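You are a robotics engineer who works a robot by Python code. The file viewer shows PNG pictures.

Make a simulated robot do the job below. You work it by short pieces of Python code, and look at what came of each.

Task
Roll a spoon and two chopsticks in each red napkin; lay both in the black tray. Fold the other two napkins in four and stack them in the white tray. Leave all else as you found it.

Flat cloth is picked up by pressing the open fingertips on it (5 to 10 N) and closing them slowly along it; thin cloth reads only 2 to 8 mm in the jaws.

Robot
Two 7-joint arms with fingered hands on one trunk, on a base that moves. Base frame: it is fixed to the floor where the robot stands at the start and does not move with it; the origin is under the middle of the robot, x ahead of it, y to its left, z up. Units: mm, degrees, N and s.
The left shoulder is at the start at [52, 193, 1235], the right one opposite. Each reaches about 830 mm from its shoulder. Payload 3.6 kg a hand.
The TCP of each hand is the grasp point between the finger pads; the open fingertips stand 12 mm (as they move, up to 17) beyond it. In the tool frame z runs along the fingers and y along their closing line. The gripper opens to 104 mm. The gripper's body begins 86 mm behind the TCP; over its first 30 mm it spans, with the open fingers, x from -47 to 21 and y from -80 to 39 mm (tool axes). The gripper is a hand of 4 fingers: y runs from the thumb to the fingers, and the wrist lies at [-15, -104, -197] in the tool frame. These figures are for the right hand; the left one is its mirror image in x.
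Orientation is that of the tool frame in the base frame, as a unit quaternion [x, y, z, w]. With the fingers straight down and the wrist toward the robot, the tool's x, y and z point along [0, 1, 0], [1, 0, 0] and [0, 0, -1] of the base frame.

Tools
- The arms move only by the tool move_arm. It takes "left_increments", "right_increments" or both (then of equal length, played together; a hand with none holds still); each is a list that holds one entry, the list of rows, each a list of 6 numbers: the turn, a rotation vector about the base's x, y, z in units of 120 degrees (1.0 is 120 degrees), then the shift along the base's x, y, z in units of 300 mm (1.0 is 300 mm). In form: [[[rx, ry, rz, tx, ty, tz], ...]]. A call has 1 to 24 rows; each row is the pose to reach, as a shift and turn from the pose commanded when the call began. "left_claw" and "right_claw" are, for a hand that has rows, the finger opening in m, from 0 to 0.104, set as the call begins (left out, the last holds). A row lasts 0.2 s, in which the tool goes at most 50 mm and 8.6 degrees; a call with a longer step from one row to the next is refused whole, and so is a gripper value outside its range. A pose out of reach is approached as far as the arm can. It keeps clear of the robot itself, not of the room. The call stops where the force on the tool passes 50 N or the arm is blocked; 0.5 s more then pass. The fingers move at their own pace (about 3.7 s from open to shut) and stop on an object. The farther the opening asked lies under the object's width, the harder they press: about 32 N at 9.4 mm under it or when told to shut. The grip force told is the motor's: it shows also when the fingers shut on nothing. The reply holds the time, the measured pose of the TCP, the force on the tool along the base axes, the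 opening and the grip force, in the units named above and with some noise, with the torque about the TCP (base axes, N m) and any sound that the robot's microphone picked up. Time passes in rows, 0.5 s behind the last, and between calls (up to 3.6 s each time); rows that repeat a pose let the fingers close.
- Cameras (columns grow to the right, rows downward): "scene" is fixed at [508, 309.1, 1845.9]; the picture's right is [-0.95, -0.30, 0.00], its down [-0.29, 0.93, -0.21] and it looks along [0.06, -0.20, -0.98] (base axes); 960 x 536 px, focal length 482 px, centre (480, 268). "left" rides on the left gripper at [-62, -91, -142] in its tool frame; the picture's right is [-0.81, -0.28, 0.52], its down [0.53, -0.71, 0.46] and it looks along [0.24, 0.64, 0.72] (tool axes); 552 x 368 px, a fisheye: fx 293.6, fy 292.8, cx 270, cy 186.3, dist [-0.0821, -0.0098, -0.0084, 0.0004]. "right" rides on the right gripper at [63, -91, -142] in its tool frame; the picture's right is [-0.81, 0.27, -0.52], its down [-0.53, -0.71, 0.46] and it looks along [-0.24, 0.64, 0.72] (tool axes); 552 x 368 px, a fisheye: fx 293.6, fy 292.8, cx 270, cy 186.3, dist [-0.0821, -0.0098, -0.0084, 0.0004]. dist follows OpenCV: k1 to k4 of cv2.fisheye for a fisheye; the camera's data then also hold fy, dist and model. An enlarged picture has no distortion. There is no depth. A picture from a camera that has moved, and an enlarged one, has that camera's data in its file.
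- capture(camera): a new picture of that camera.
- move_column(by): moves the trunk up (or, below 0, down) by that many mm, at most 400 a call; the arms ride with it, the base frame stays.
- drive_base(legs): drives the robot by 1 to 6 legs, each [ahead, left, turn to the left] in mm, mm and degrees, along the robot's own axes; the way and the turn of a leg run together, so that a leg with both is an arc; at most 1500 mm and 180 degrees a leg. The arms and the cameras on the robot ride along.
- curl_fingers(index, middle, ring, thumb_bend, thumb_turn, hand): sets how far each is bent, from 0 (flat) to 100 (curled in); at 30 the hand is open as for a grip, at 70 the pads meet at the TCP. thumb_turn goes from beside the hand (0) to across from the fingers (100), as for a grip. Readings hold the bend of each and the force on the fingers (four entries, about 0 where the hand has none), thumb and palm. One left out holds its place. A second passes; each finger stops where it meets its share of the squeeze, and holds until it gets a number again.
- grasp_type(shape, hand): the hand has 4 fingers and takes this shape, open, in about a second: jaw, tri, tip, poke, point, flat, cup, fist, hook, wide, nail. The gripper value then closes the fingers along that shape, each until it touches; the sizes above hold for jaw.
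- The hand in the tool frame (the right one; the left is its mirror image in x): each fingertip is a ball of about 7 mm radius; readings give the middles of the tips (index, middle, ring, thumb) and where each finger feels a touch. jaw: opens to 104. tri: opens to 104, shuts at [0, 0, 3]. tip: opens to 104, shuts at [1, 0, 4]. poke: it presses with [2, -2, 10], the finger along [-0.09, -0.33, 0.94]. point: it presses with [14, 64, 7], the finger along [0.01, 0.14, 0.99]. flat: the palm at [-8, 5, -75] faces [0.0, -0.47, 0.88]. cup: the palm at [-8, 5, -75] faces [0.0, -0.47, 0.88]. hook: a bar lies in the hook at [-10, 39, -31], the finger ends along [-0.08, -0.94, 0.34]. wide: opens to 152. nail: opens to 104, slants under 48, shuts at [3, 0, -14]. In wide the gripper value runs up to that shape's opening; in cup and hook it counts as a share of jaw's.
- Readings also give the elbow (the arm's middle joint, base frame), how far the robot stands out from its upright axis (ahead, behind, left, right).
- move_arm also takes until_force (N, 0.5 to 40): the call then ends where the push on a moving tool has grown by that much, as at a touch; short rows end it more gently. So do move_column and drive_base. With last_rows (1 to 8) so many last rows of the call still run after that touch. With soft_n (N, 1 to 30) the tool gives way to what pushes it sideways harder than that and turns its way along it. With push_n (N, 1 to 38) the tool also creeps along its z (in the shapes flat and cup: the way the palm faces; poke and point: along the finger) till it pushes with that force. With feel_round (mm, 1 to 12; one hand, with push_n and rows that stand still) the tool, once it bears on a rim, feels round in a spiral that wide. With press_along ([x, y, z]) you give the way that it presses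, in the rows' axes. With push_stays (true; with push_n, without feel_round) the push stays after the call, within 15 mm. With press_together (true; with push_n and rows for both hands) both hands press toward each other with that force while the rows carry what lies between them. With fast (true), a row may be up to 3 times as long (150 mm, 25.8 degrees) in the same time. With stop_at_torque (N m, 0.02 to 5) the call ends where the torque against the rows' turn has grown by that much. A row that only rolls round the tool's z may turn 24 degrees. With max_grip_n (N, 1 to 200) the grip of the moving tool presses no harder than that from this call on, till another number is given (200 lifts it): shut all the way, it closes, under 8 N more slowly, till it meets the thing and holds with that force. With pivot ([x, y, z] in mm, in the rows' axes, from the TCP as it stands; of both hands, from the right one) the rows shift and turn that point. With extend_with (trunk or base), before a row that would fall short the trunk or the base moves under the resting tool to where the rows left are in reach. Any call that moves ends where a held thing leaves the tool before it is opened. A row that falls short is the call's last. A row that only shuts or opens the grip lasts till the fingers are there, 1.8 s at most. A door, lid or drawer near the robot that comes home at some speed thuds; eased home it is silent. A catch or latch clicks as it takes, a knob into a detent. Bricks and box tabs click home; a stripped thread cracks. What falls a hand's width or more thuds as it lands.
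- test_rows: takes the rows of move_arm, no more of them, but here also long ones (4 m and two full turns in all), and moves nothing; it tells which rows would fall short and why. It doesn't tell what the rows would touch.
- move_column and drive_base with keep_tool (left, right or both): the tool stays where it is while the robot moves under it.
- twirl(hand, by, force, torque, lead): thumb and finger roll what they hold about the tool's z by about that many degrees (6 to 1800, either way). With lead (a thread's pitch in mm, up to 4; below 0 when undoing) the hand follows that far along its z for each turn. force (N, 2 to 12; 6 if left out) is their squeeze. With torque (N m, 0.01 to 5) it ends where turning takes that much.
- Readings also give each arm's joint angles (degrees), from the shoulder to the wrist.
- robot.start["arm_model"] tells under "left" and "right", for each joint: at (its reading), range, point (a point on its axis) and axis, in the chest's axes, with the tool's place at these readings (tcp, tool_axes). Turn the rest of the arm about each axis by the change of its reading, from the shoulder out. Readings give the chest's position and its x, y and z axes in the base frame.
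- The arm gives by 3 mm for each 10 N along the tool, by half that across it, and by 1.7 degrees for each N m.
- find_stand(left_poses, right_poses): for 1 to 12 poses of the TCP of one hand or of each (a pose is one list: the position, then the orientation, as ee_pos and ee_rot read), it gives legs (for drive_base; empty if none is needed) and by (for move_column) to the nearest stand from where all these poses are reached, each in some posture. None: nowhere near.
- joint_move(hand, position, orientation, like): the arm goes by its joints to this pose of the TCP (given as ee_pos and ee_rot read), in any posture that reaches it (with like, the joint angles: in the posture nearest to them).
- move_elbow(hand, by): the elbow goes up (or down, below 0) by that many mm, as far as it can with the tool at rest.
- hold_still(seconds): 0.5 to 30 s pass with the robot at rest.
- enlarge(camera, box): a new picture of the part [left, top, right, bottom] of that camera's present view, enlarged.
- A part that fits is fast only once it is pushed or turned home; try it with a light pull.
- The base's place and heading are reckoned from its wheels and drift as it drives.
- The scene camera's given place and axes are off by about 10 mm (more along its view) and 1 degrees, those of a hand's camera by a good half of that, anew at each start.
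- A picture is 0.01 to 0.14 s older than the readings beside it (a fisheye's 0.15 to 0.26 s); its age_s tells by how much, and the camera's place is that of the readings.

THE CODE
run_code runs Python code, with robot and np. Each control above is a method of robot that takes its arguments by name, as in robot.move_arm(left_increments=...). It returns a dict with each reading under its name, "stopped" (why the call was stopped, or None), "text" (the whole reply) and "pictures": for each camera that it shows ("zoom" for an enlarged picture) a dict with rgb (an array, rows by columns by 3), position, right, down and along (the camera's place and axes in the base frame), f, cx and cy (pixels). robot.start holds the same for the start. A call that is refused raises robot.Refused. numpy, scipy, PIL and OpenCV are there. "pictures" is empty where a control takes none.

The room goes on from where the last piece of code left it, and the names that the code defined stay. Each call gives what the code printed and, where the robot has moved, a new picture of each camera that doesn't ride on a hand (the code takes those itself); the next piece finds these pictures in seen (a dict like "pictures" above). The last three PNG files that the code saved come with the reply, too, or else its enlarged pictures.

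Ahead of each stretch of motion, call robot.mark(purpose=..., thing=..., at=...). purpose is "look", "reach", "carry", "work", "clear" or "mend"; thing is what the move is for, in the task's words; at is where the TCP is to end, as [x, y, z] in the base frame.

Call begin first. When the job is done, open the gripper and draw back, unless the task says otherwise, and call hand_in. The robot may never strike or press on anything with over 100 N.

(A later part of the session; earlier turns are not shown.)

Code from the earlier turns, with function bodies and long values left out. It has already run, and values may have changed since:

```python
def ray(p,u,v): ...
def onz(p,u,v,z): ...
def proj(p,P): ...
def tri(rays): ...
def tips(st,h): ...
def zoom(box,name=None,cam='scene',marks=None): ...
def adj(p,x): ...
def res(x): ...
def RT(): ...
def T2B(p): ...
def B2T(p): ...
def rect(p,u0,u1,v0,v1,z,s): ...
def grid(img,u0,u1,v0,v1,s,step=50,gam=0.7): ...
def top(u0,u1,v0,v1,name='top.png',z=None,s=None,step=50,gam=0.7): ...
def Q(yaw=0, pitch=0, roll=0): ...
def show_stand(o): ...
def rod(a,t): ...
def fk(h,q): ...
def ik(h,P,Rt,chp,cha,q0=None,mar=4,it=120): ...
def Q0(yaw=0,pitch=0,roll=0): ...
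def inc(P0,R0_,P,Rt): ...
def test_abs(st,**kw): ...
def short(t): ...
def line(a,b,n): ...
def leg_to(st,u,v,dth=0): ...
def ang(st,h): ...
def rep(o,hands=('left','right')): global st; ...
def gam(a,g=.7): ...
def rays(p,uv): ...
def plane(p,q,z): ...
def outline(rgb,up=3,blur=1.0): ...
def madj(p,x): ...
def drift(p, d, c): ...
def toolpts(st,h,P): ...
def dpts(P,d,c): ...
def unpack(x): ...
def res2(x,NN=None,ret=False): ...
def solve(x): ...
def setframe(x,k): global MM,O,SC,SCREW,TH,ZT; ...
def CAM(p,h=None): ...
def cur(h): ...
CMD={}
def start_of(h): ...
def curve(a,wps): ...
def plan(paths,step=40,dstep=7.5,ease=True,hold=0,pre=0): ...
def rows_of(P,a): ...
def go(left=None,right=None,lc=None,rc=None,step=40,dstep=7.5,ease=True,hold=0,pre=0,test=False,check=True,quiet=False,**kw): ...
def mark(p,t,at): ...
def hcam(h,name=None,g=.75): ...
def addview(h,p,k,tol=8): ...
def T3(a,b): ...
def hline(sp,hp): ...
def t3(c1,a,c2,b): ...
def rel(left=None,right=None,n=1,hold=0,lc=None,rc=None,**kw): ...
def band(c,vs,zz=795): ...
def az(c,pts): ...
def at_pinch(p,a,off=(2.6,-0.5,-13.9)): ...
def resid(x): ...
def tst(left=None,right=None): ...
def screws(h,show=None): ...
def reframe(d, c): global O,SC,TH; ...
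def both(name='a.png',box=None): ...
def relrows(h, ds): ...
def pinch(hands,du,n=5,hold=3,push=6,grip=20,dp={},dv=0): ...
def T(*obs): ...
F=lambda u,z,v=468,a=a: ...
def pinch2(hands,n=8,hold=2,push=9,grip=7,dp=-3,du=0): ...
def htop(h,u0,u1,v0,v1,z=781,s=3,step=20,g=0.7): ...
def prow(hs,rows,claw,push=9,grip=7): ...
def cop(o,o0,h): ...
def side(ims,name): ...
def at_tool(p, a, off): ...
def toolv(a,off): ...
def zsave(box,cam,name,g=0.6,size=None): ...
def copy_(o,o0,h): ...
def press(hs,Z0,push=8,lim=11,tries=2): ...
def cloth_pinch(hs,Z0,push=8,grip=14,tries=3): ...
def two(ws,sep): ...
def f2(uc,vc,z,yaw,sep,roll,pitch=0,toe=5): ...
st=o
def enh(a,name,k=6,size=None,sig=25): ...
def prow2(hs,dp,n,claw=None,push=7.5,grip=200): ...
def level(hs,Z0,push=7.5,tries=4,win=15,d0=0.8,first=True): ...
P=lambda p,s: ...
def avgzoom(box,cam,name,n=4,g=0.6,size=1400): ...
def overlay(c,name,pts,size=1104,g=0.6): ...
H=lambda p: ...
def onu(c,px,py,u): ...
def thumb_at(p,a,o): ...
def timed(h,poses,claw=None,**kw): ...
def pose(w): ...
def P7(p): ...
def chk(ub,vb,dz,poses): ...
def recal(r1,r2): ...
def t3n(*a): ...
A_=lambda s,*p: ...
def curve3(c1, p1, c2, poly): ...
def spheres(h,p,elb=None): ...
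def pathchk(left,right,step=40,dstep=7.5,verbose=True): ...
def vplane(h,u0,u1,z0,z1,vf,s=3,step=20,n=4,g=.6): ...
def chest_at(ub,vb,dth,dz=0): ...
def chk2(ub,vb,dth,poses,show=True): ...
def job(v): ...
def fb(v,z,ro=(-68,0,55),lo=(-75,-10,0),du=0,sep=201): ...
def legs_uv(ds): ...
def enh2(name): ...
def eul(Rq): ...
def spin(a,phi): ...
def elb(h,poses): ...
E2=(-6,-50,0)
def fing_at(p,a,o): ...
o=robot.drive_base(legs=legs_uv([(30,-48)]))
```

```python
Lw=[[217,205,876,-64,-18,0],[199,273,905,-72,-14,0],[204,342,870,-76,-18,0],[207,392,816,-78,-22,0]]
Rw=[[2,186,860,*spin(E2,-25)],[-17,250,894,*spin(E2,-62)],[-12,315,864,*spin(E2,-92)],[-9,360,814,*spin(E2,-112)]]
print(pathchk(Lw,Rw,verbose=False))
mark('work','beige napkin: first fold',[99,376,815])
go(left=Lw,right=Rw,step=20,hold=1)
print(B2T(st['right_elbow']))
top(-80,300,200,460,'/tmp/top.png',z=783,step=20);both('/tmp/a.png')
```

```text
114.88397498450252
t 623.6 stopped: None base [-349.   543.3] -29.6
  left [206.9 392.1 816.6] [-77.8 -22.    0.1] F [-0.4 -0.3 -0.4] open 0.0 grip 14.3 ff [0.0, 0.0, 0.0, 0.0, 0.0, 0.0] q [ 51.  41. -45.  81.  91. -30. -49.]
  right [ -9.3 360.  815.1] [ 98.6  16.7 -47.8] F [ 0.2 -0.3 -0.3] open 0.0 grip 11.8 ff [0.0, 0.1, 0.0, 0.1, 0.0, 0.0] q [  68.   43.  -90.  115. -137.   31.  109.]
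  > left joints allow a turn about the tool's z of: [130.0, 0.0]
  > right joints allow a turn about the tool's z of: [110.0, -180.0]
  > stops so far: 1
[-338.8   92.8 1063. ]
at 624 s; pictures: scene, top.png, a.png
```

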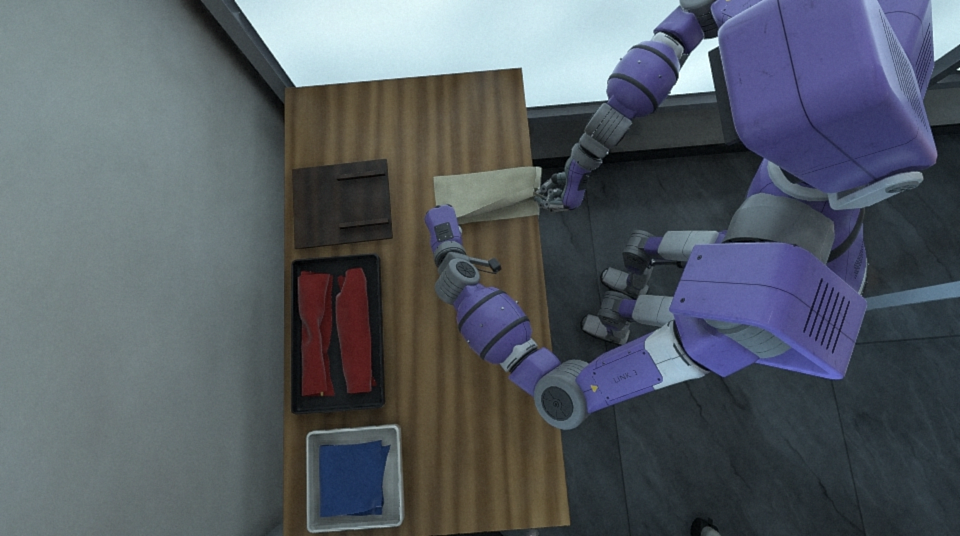

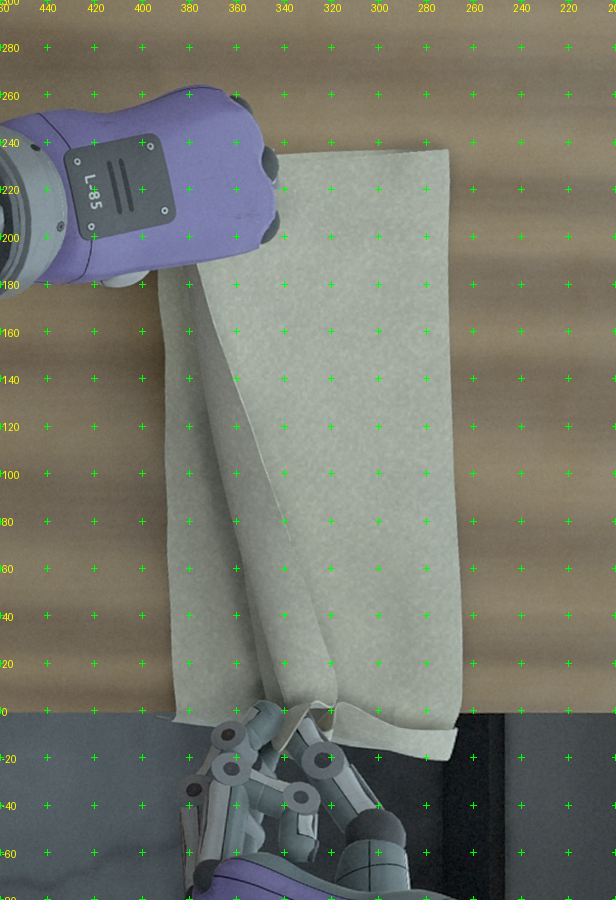

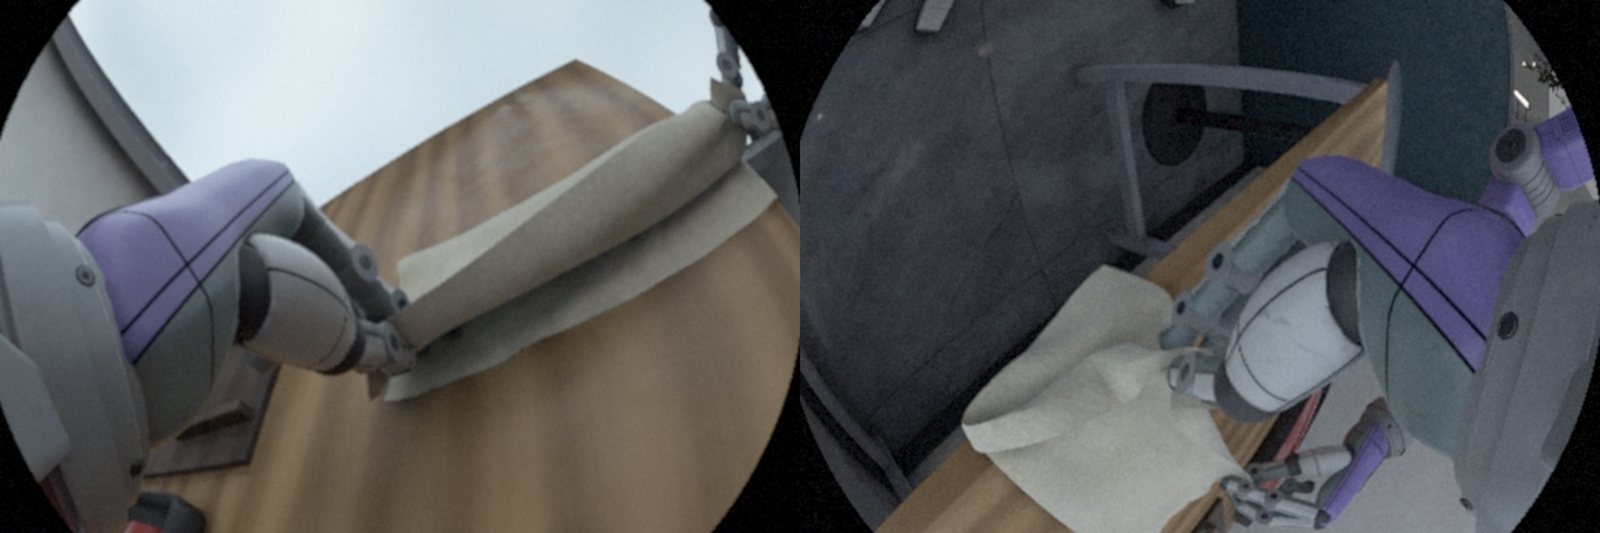

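```python
ZR=avgzoom([90,170,330,350],'right','/tmp/r.png',n=6,g=0.7,size=1200)
ZL=avgzoom([450,40,552,160],'left','/tmp/l.png',n=6,g=0.7,size=1000)
Z=avgzoom([500,155,580,225],'scene','/tmp/z.png',n=6,g=.8,size=1400)
```

```text
at 624 s; pictures: r.png, l.png, z.png
```

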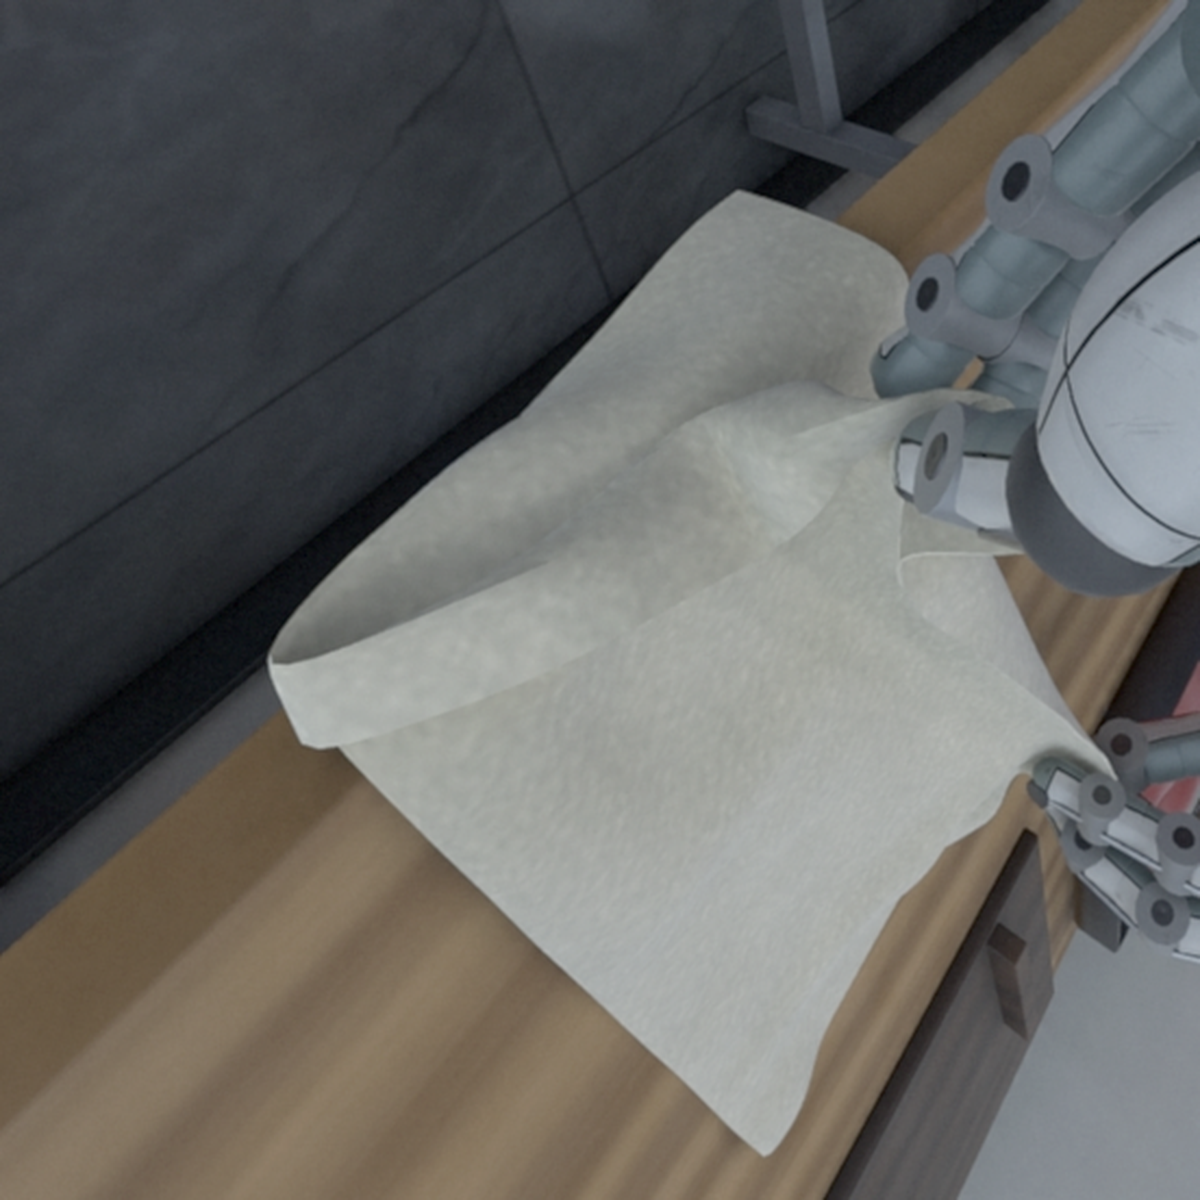

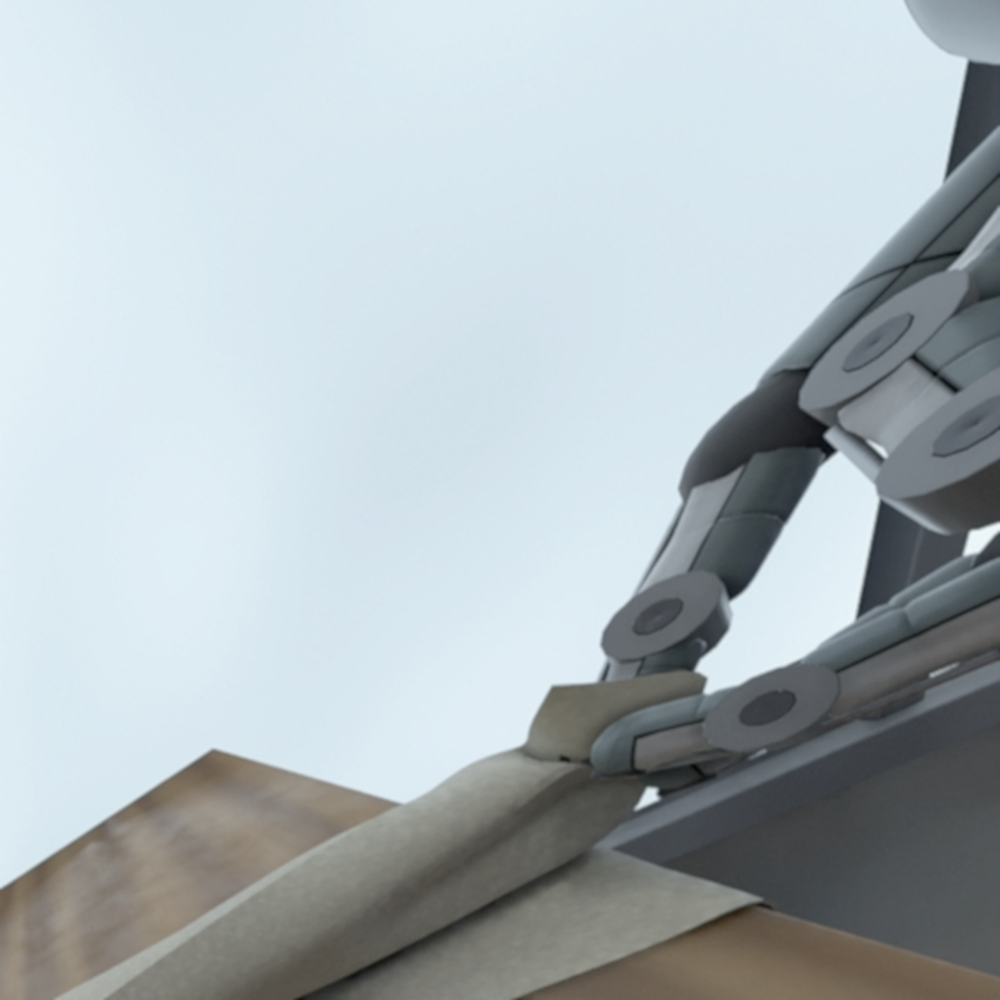

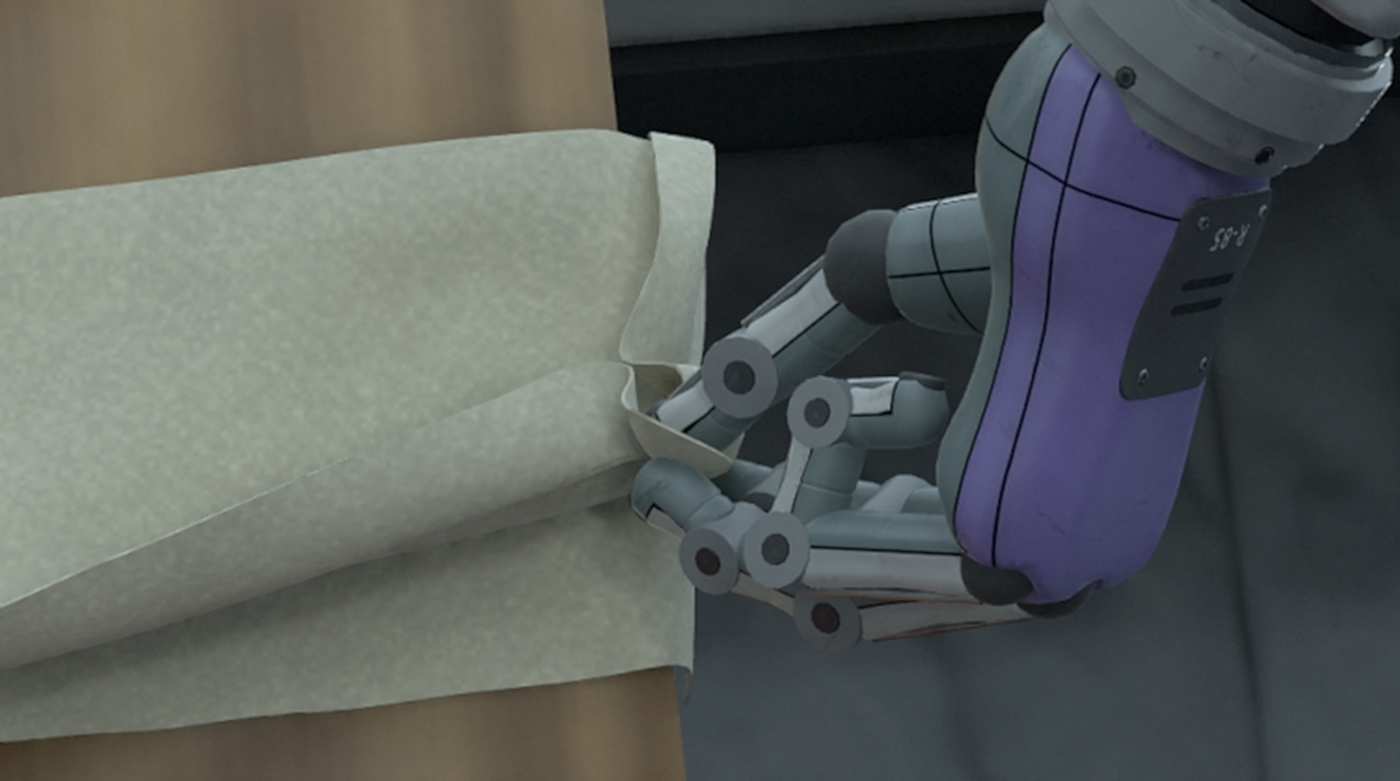

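```python
Lw=[[209,345,880,-76,-18,0],[214,290,935,-72,-14,0],[238,240,928,-66,-14,0],[248,195,895,-62,-16,0]]
Rw=[[-7,320,874,*spin(E2,-100)],[-2,272,926,*spin(E2,-85)],[22,222,918,*spin(E2,-68)],[32,178,885,*spin(E2,-52)]]
print(pathchk(Lw,Rw,verbose=False));elb('right',Rw)
mark('mend','beige napkin: reopen and draw wholly onto the table',[140,186,890])
go(left=Lw[:2],right=Rw[:2],step=20,hold=1)
print(B2T(st['right_elbow']))
ZR=avgzoom([60,150,330,368],'right','/tmp/r.png',n=3,g=0.7,size=1000)
Z=avgzoom([480,130,580,230],'scene','/tmp/z.png',n=3,g=.8,size=1200)
```

```text
125.08554031640878
[ -7 320 874  90   8 -50] e0 a0 [  72   53  -87  121 -126   25  111] elbow [-371.   67. 1100.]
[ -2 272 926  81  -4 -50] e0 a0 [  78   62  -87  122 -108   15  108] elbow [-404.   50. 1138.]
[ 22 222 918  69 -17 -48] e0 a0 [ 62  61 -69 112 -69  12  76] elbow [-423.   64. 1105.]
[ 32 178 885  57 -28 -43] e0 a0 [ 41  53 -45 101 -48  17  57] elbow [-441.  101. 1045.]
t 625.9 stopped: None base [-349.   543.3] -29.6
  left [213.5 290.5 936.1] [-71.9 -14.1   0.1] F [-0.4 -0.1 -0.5] open 0.0 grip 14.2 ff [0.0, 0.0, 0.1, 0.0, 0.1, 0.0] q [ 72.  32. -52.  86.  58. -49.  -3.]
  right [ -1.5 272.6 927. ] [ 81.1  -3.6 -50.2] F [-0.3 -0.3 -0.5] open 0.0 grip 11.9 ff [0.1, 0.0, 0.0, 0.0, 0.0, 0.0] q [  77.   62.  -86.  122. -107.   15.  107.]
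  > left joints allow a turn about the tool's z of: [80.0, -160.0]
  > right joints allow a turn about the tool's z of: [90.0, -210.0]
  > stops so far: 1
[-404.1   50.6 1137. ]
at 626 s; pictures: scene, r.png, z.png
```

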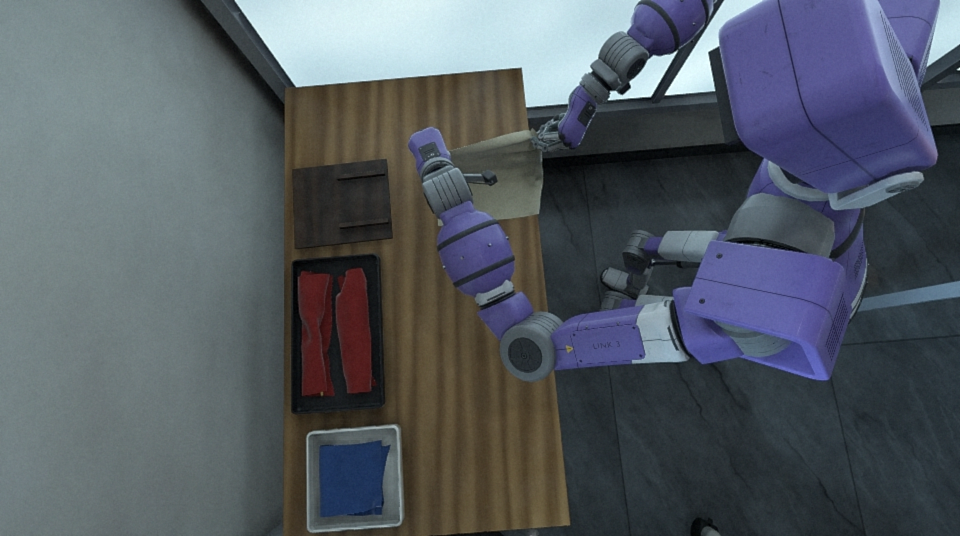

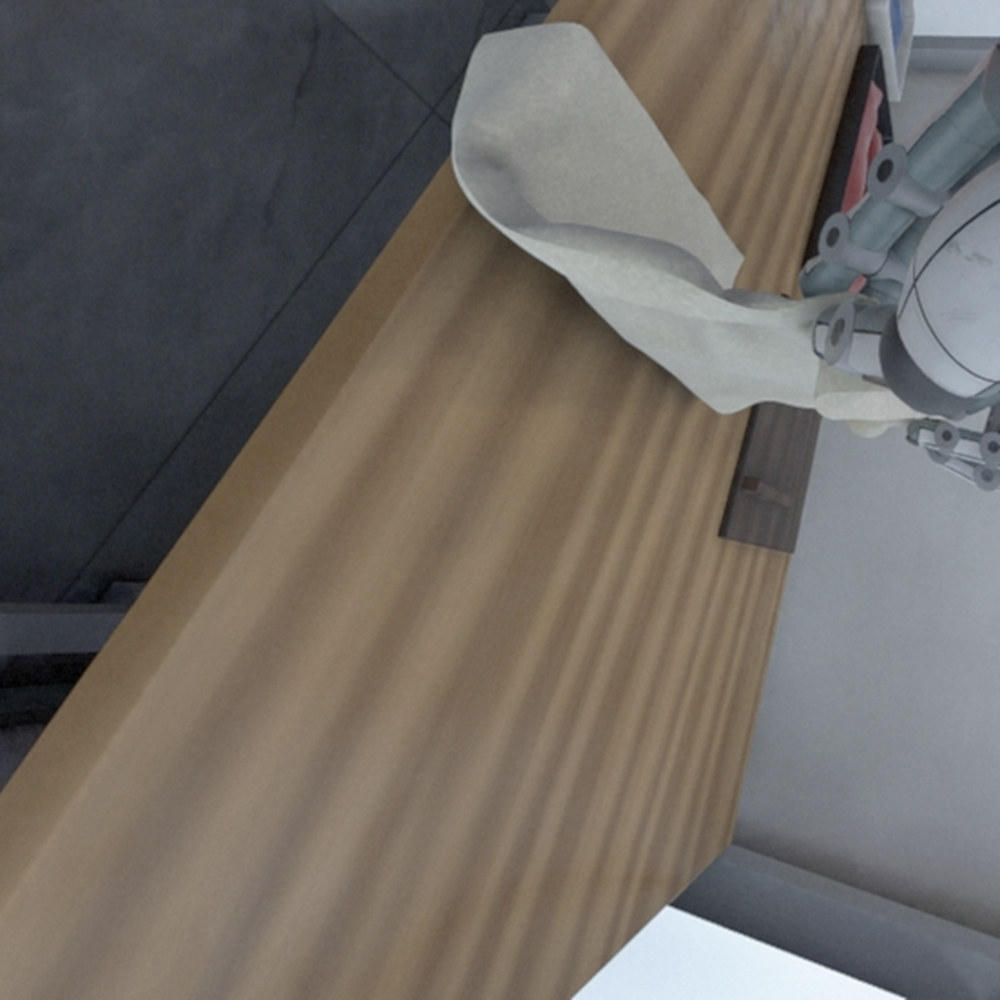

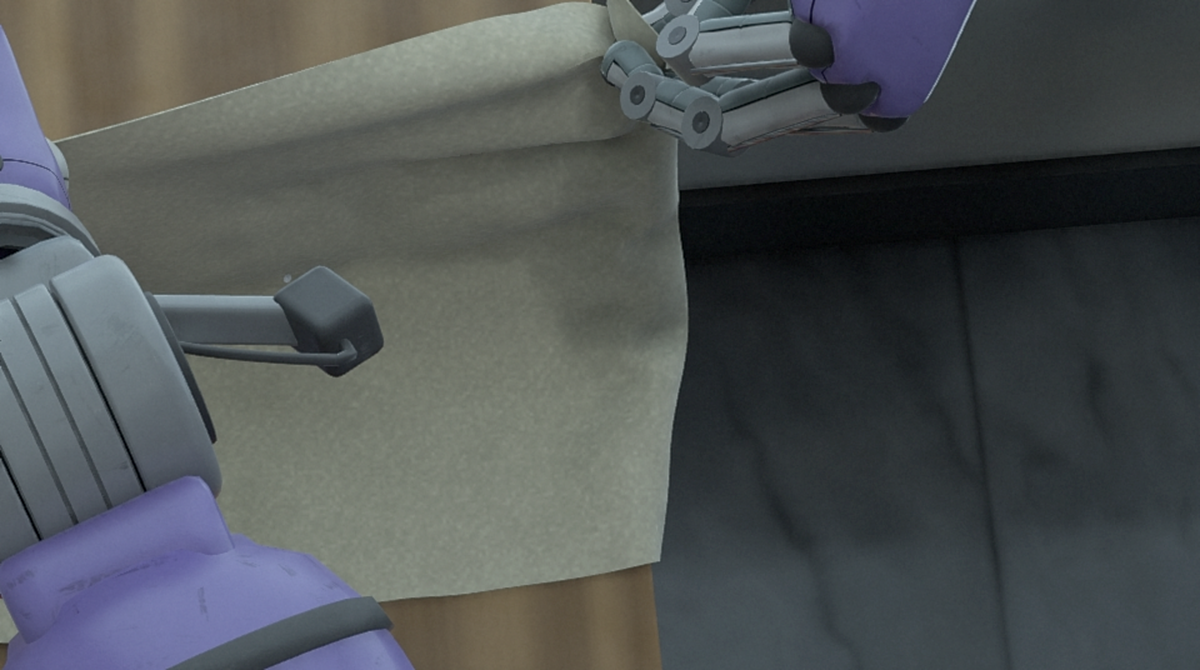

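```python
Lw=[[238,240,924,-66,-14,0],[250,192,890,-62,-16,0]]
Rw=[[24,224,914,*spin(E2,-64)],[36,176,880,*spin(E2,-45)]]
go(left=Lw,right=Rw,step=16,hold=1)
print(B2T(st['right_elbow']))
top(-80,320,140,440,'/tmp/top.png',z=782,step=20);both('/tmp/a.png')
```

```text
t 628.3 stopped: None base [-349.   543.3] -29.6
  left [249.5 192.2 891.1] [-62.1 -16.    0.3] F [-0.3 -0.1 -0.6] open 0.0 grip 13.9 ff [0.1, 0.0, 0.1, 0.1, 0.1, 0.0] q [ 77.  11. -53.  56.  45. -38.   1.]
  right [ 35.6 176.2 880.7] [ 51.2 -32.6 -40. ] F [ 0.1 -0.  -0.3] open 0.0 grip 11.9 ff [0.0, 0.0, 0.0, 0.0, 0.0, 0.0] q [ 36.  49. -40. 100. -48.  16.  59.]
  > left joints allow a turn about the tool's z of: [30.0, -80.0]
  > right joints allow a turn about the tool's z of: [100.0, -230.0]
  > stops so far: 1
[-445.1  116.5 1028. ]
at 628 s; pictures: scene, top.png, a.png
```

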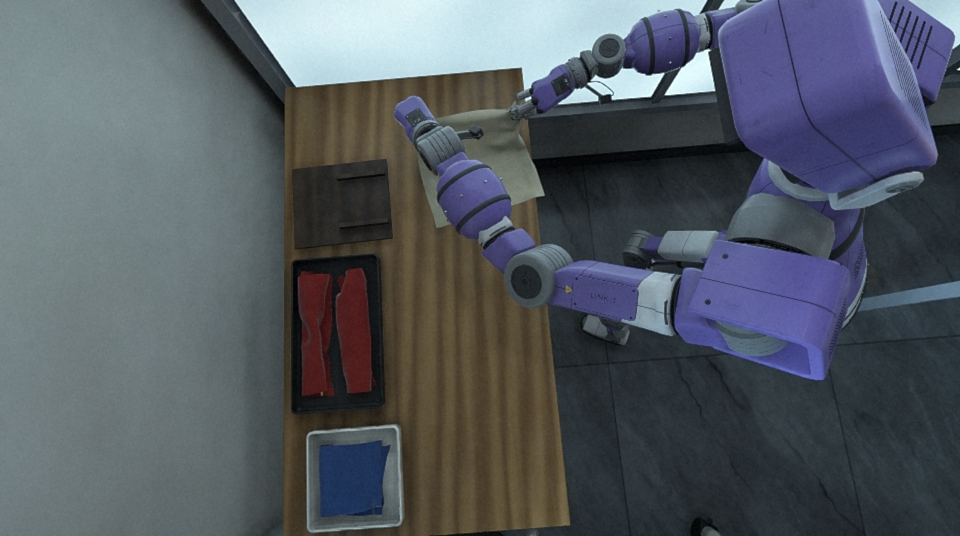

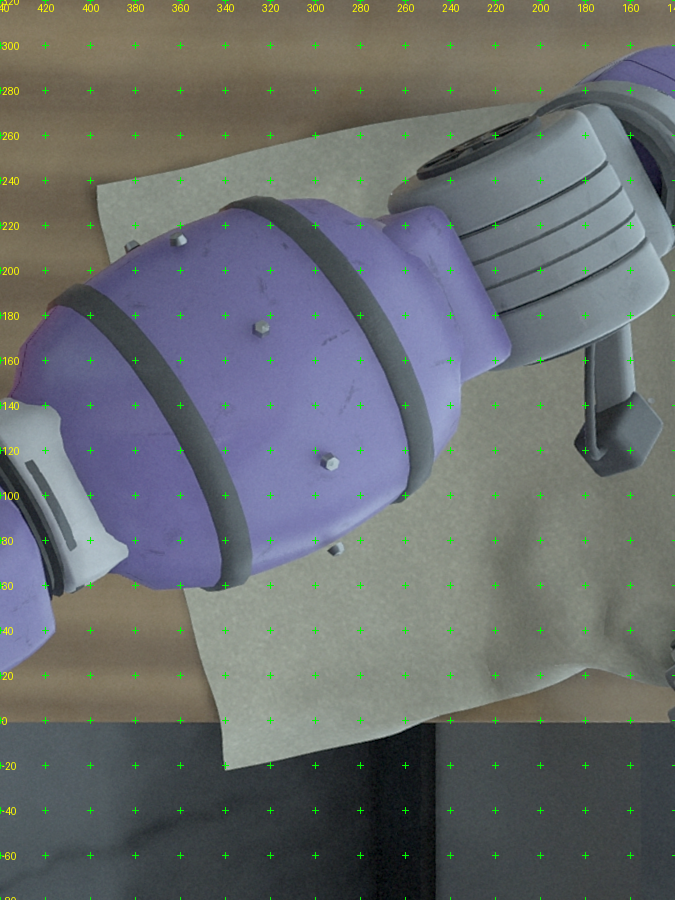

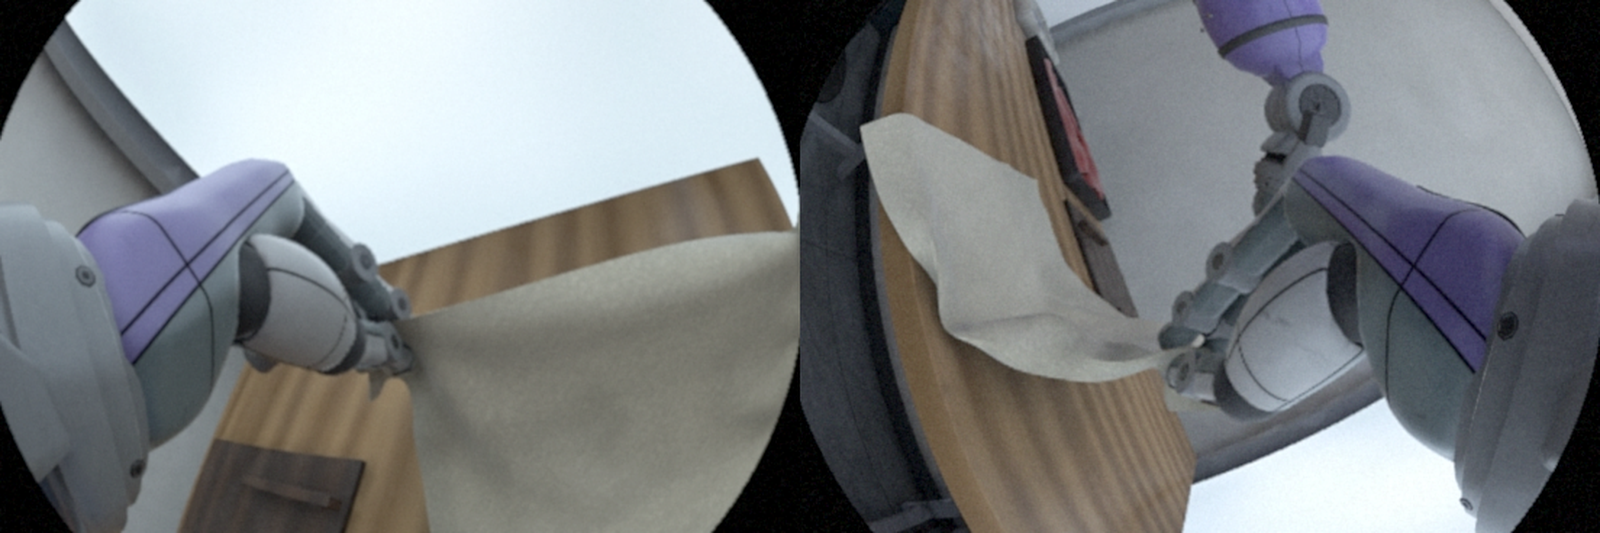

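```python
E3=(8,-50,0)
Lw=[[232,256,905,-64,-16,0],[219,322,872,-65,-30,0],[206,372,815,-66,-46,0]]
Rw=[[21,210,886,*spin(E3,-72)],[9,268,858,*spin(E3,-110)],[-1,308,811,*spin(E3,-148)]]
print(pathchk(Lw,Rw));elb('right',Rw);go(left=Lw,right=Rw,step=16,test=True)
```

```text
0  l [248 197 893 -62 -16   0] e0 q4 58 q6 -38 | r [ 35 178 881  55 -32 -41] e0 q4 99 q6 19 | gap 126 (7, 1) sep 215
1  l [245 208 898 -63 -16   0] e0 q4 62 q6 -40 | r [ 32 182 884  61 -29 -43] e0 q4 98 q6 25 | gap 133 (7, 1) sep 215
2  l [242 219 902 -63 -16   0] e0 q4 66 q6 -41 | r [ 29 188 885  67 -26 -45] e0 q4 97 q6 30 | gap 139 (7, 1) sep 215
3  l [239 230 904 -63 -16   0] e0 q4 70 q6 -42 | r [ 27 194 886  74 -22 -47] e0 q4 96 q6 34 | gap 145 (7, 1) sep 216
4  l [235 242 905 -64 -16   0] e0 q4 74 q6 -43 | r [ 24 201 886  80 -19 -48] e0 q4 96 q6 39 | gap 150 (7, 1) sep 216
5  l [232 254 905 -64 -16   0] e0 q4 77 q6 -44 | r [ 21 209 886  86 -14 -49] e0 q4 95 q6 43 | gap 155 (7, 1) sep 217
6  l [230 268 903 -64 -17   0] e0 q4 80 q6 -43 | r [ 19 219 885  91  -9 -49] e0 q4 96 q6 46 | gap 159 (7, 1) sep 217
7  l [227 281 898 -64 -19   0] e0 q4 83 q6 -40 | r [ 16 230 880  96  -4 -49] e0 q4 98 q6 47 | gap 160 (7, 1) sep 217
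8  l [225 294 891 -65 -22   0] e0 q4 86 q6 -35 | r [ 14 242 874 100   2 -48] e0 q4 100 q6 48 | gap 161 (7, 1) sep 217
9  l [222 306 883 -65 -26   0] e0 q4 87 q6 -29 | r [ 12 254 868 105   8 -48] e0 q4 102 q6 48 | gap 162 (7, 1) sep 217
10  l [220 318 875 -65 -29   0] e0 q4 88 q6 -23 | r [ 10 265 860 109  13 -48] e0 q4 104 q6 49 | gap 164 (7, 1) sep 217
11  l [217 329 867 -65 -32   0] e0 q4 88 q6 -17 | r [  8 274 854 115  18 -48] e0 q4 105 q6 51 | gap 168 (7, 1) sep 217
12  l [215 338 858 -65 -35   0] e0 q4 88 q6 -10 | r [  6 282 846 120  23 -46] e0 q4 106 q6 53 | gap 171 (7, 1) sep 217
13  l [213 347 849 -65 -37   0] e0 q4 86 q6 -3 | r [  4 289 839 125  28 -44] e0 q4 106 q6 55 | gap 172 (7, 0) sep 217
14  l [211 356 840 -66 -40   0] e0 q4 85 q6 5 | r [  2 295 831 131  32 -41] e0 q4 107 q6 57 | gap 172 (7, 0) sep 217
15  l [209 363 830 -66 -42   0] e0 q4 82 q6 12 | r [  1 301 823 136  35 -38] e0 q4 108 q6 58 | gap 173 (7, 0) sep 217
16  l [207 369 820 -66 -45   0] e0 q4 79 q6 19 | r [  0 306 815 141  39 -34] e0 q4 108 q6 60 | gap 173 (7, 0) sep 217
17  l [206 372 815 -66 -46   0] e0 q4 78 q6 22 | r [ -1 308 811 144  41 -32] e0 q4 109 q6 61 | gap 174 (7, 0) sep 217
126.08059421086773
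[ 21 210 886  86 -14 -49] e0 a0 [ 50  51 -48  96 -59  43  50] elbow [-409.   91. 1055.]
[  9 268 858 111  15 -48] e0 a0 [ 62  48 -64 104 -87  49  51] elbow [-372.   84. 1067.]
[ -1 308 811 144  41 -32] e0 a0 [  68   40  -78  109 -118   60   50] elbow [-324.   99. 1059.]
18 rows: every row is in reach
at 628 s; pictures: scene
```

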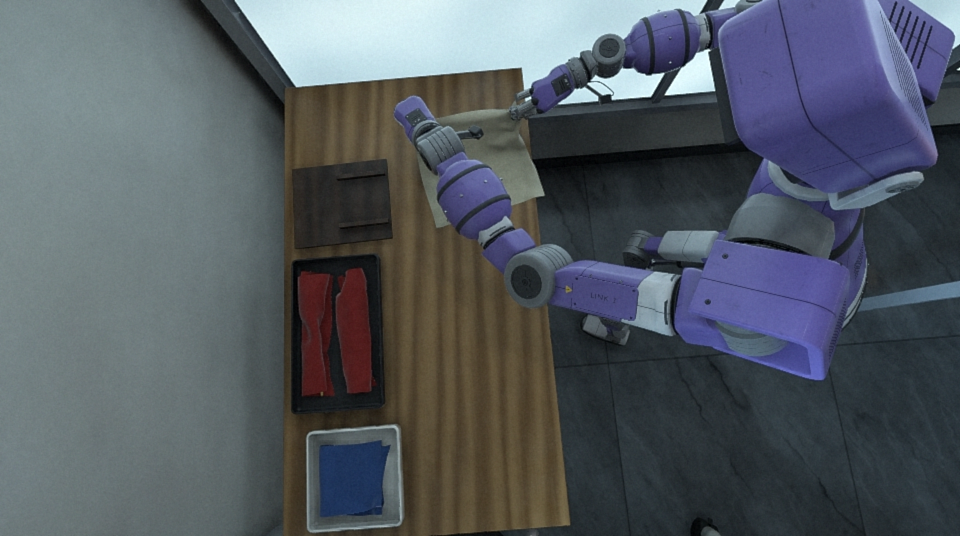

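```python
print(Lw,Rw)
print(cur('left'),cur('right'))
import inspect
top(-150,450,0,600,'/tmp/a.png')
both('/tmp/b.png')
```

```text
[[232, 256, 905, -64, -16, 0], [219, 322, 872, -65, -30, 0], [206, 372, 815, -66, -46, 0]] [[21, 210, 886, 86.2031034883708, -13.693076910472938, -48.57863385014982], [9, 268, 858, 111.16782766352031, 15.188924379936509, -48.236702582257365], [-1, 308, 811, 143.8098185968794, 40.51465570511252, -32.273770021246925]]
[249.5 192.2 891.1 -62.1 -16.    0.3] [ 35.6 176.2 880.7  51.2 -32.6 -40. ]
at 628 s; pictures: a.png, b.png
```

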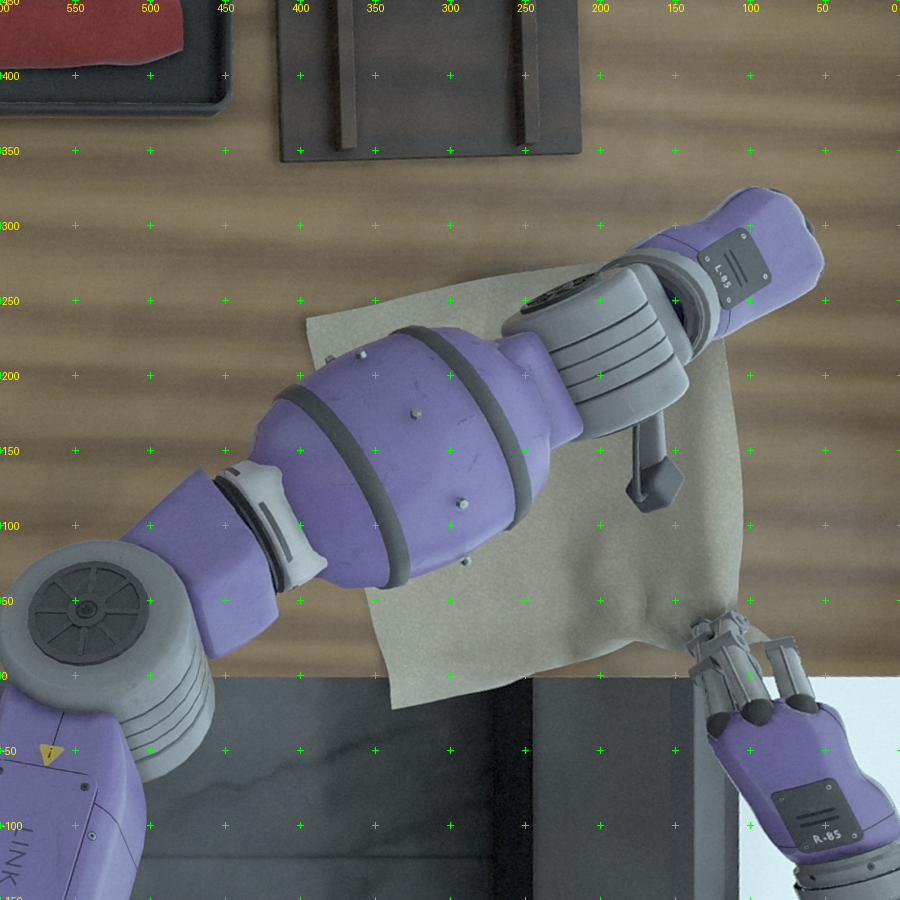

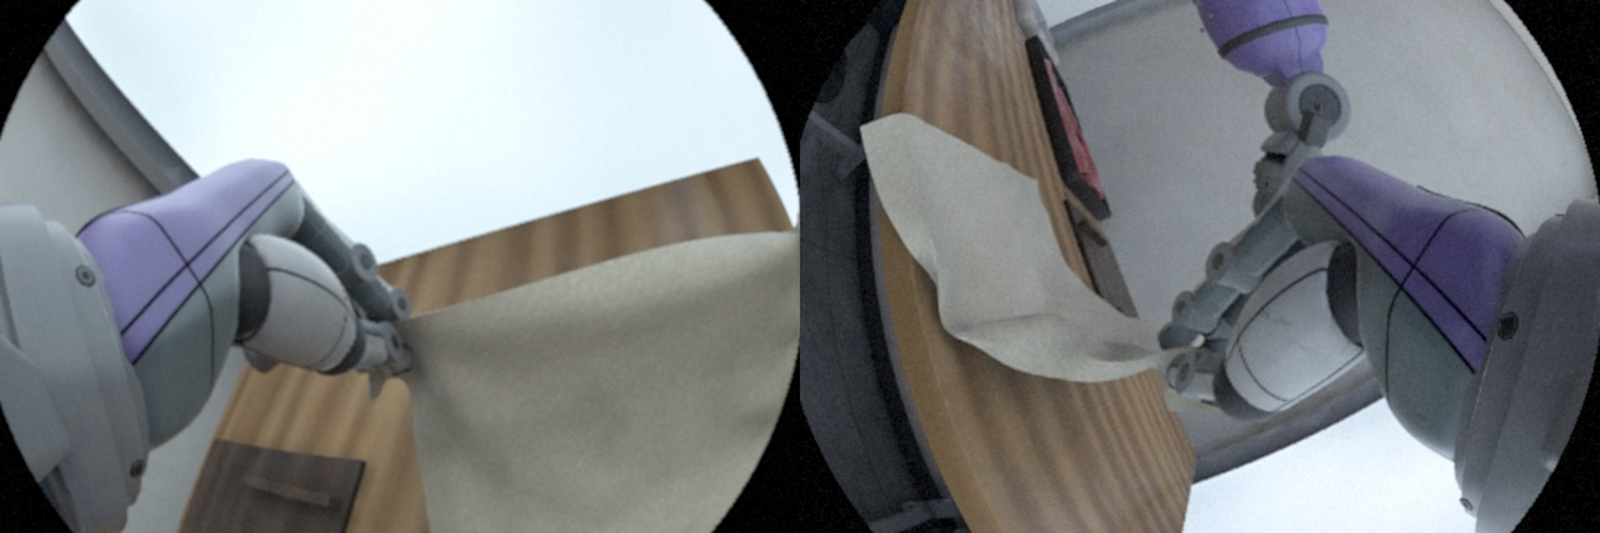

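```python
mark('work','beige napkin: first fold',[102,340,813]); go(left=Lw,right=Rw,step=16,hold=1)
top(-100,400,100,600,'/tmp/a.png')
both('/tmp/b.png')
```

```text
t 632.5 stopped: None base [-349.   543.3] -29.6
  left [205.3 372.7 815.8] [-65.9 -46.1  -0.1] F [-0.4 -0.9 -0.4] open 0.0 grip 14.5 ff [0.0, 0.0, 0.1, 0.0, 0.0, 0.0] q [ 52.  44. -66.  78.  48.  21.   4.]
  right [ -1.5 308.9 811.3] [143.8  40.7 -32.3] F [-0.2  0.3 -0.3] open 0.0 grip 12.0 ff [0.0, 0.0, 0.0, 0.0, 0.0, 0.0] q [  66.   40.  -77.  109. -118.   61.   50.]
  > left joints allow a turn about the tool's z of: [260.0, -20.0]
  > right joints allow a turn about the tool's z of: [180.0, -110.0]
  > stops so far: 1
at 633 s; pictures: scene, a.png, b.png
```

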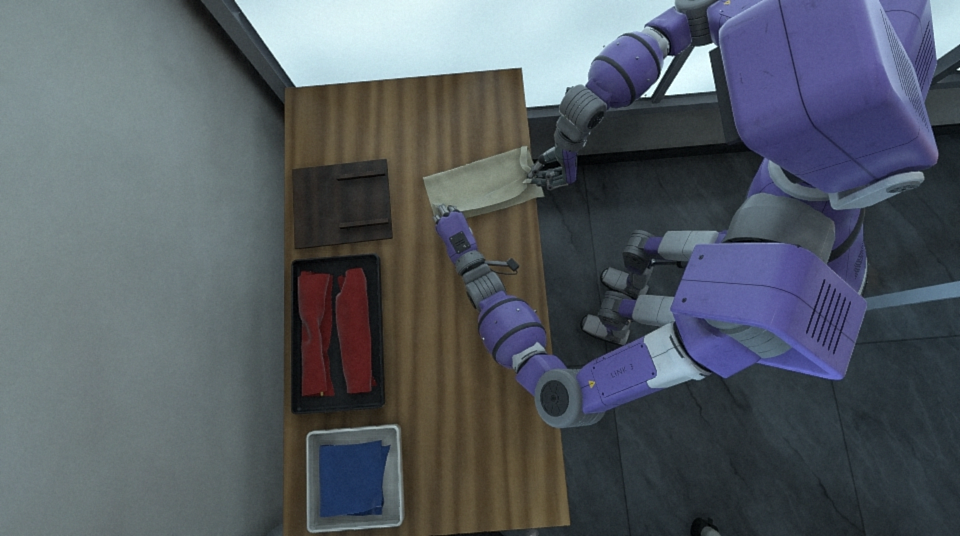

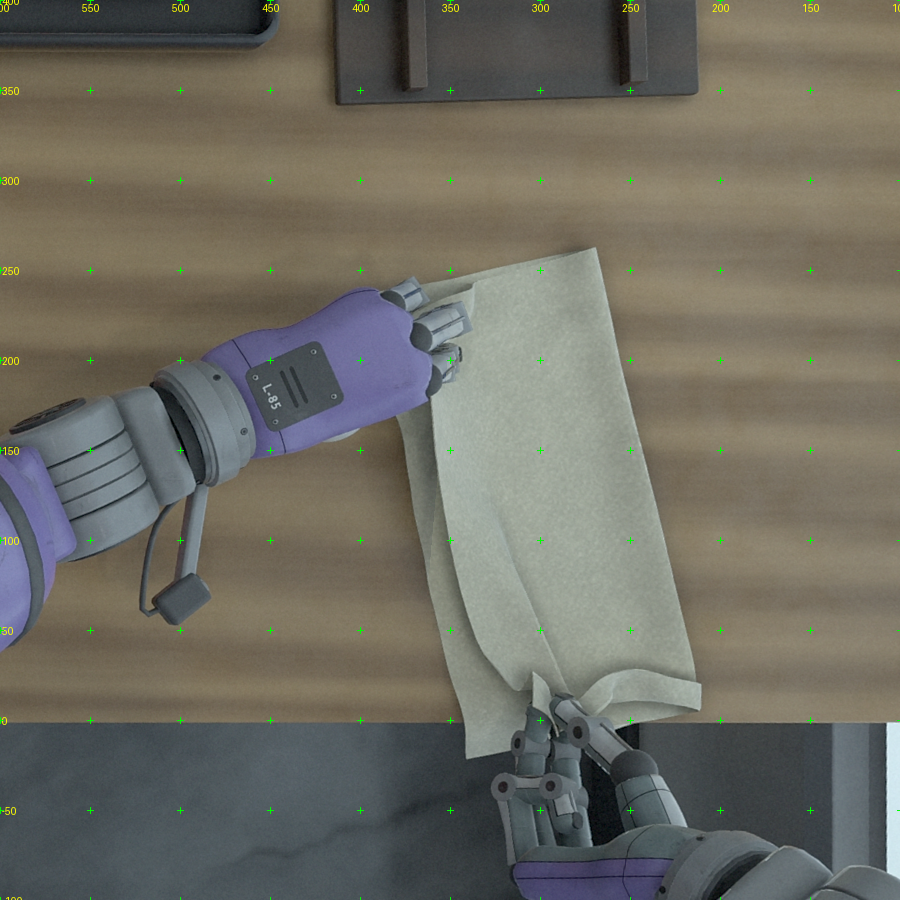

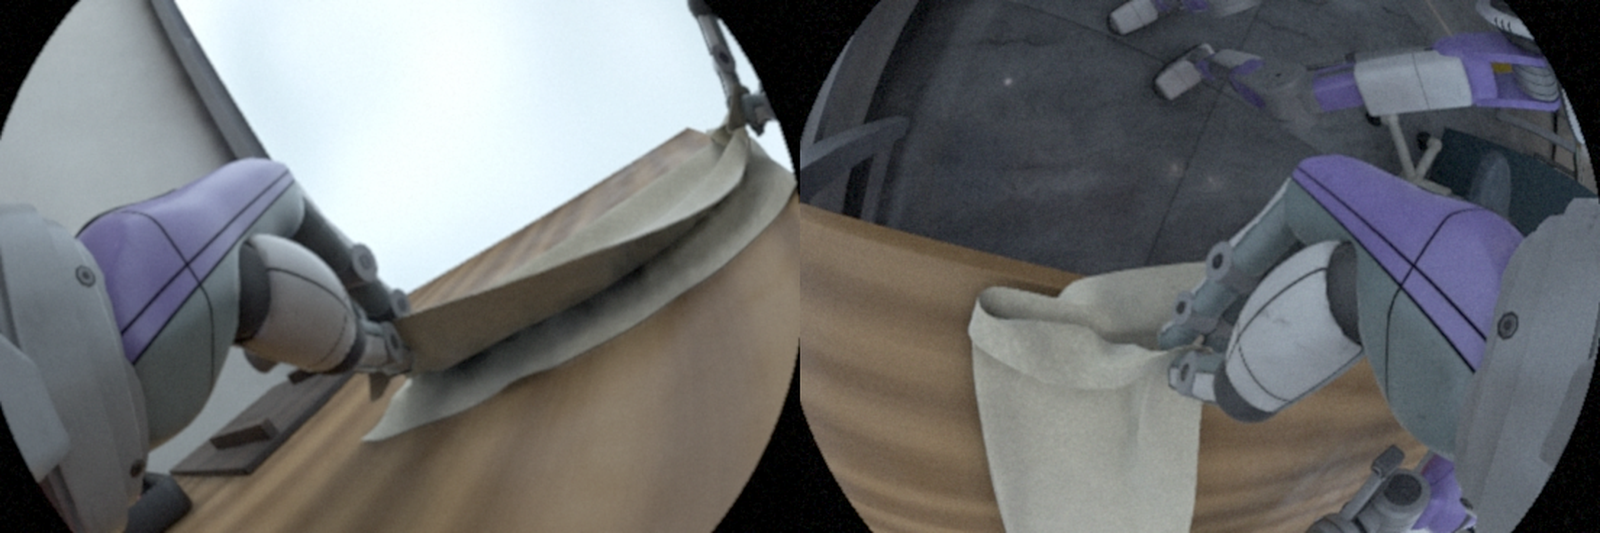

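```python
top(-60,120,180,400,'/tmp/a.png',step=20)
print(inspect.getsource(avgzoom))
avgzoom([100,150,330,310],'right','/tmp/b.png')
avgzoom([380,40,552,200],'left','/tmp/c.png')
tips('right');tips('left')
```

```text
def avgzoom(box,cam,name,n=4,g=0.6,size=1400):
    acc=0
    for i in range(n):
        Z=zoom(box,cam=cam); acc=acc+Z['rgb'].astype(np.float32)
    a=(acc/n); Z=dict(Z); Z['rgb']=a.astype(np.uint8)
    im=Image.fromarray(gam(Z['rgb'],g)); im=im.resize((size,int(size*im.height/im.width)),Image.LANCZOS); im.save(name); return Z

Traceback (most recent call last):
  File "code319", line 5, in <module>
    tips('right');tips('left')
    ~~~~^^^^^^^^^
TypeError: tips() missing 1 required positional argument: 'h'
at 633 s; pictures: a.png, b.png, c.png
```

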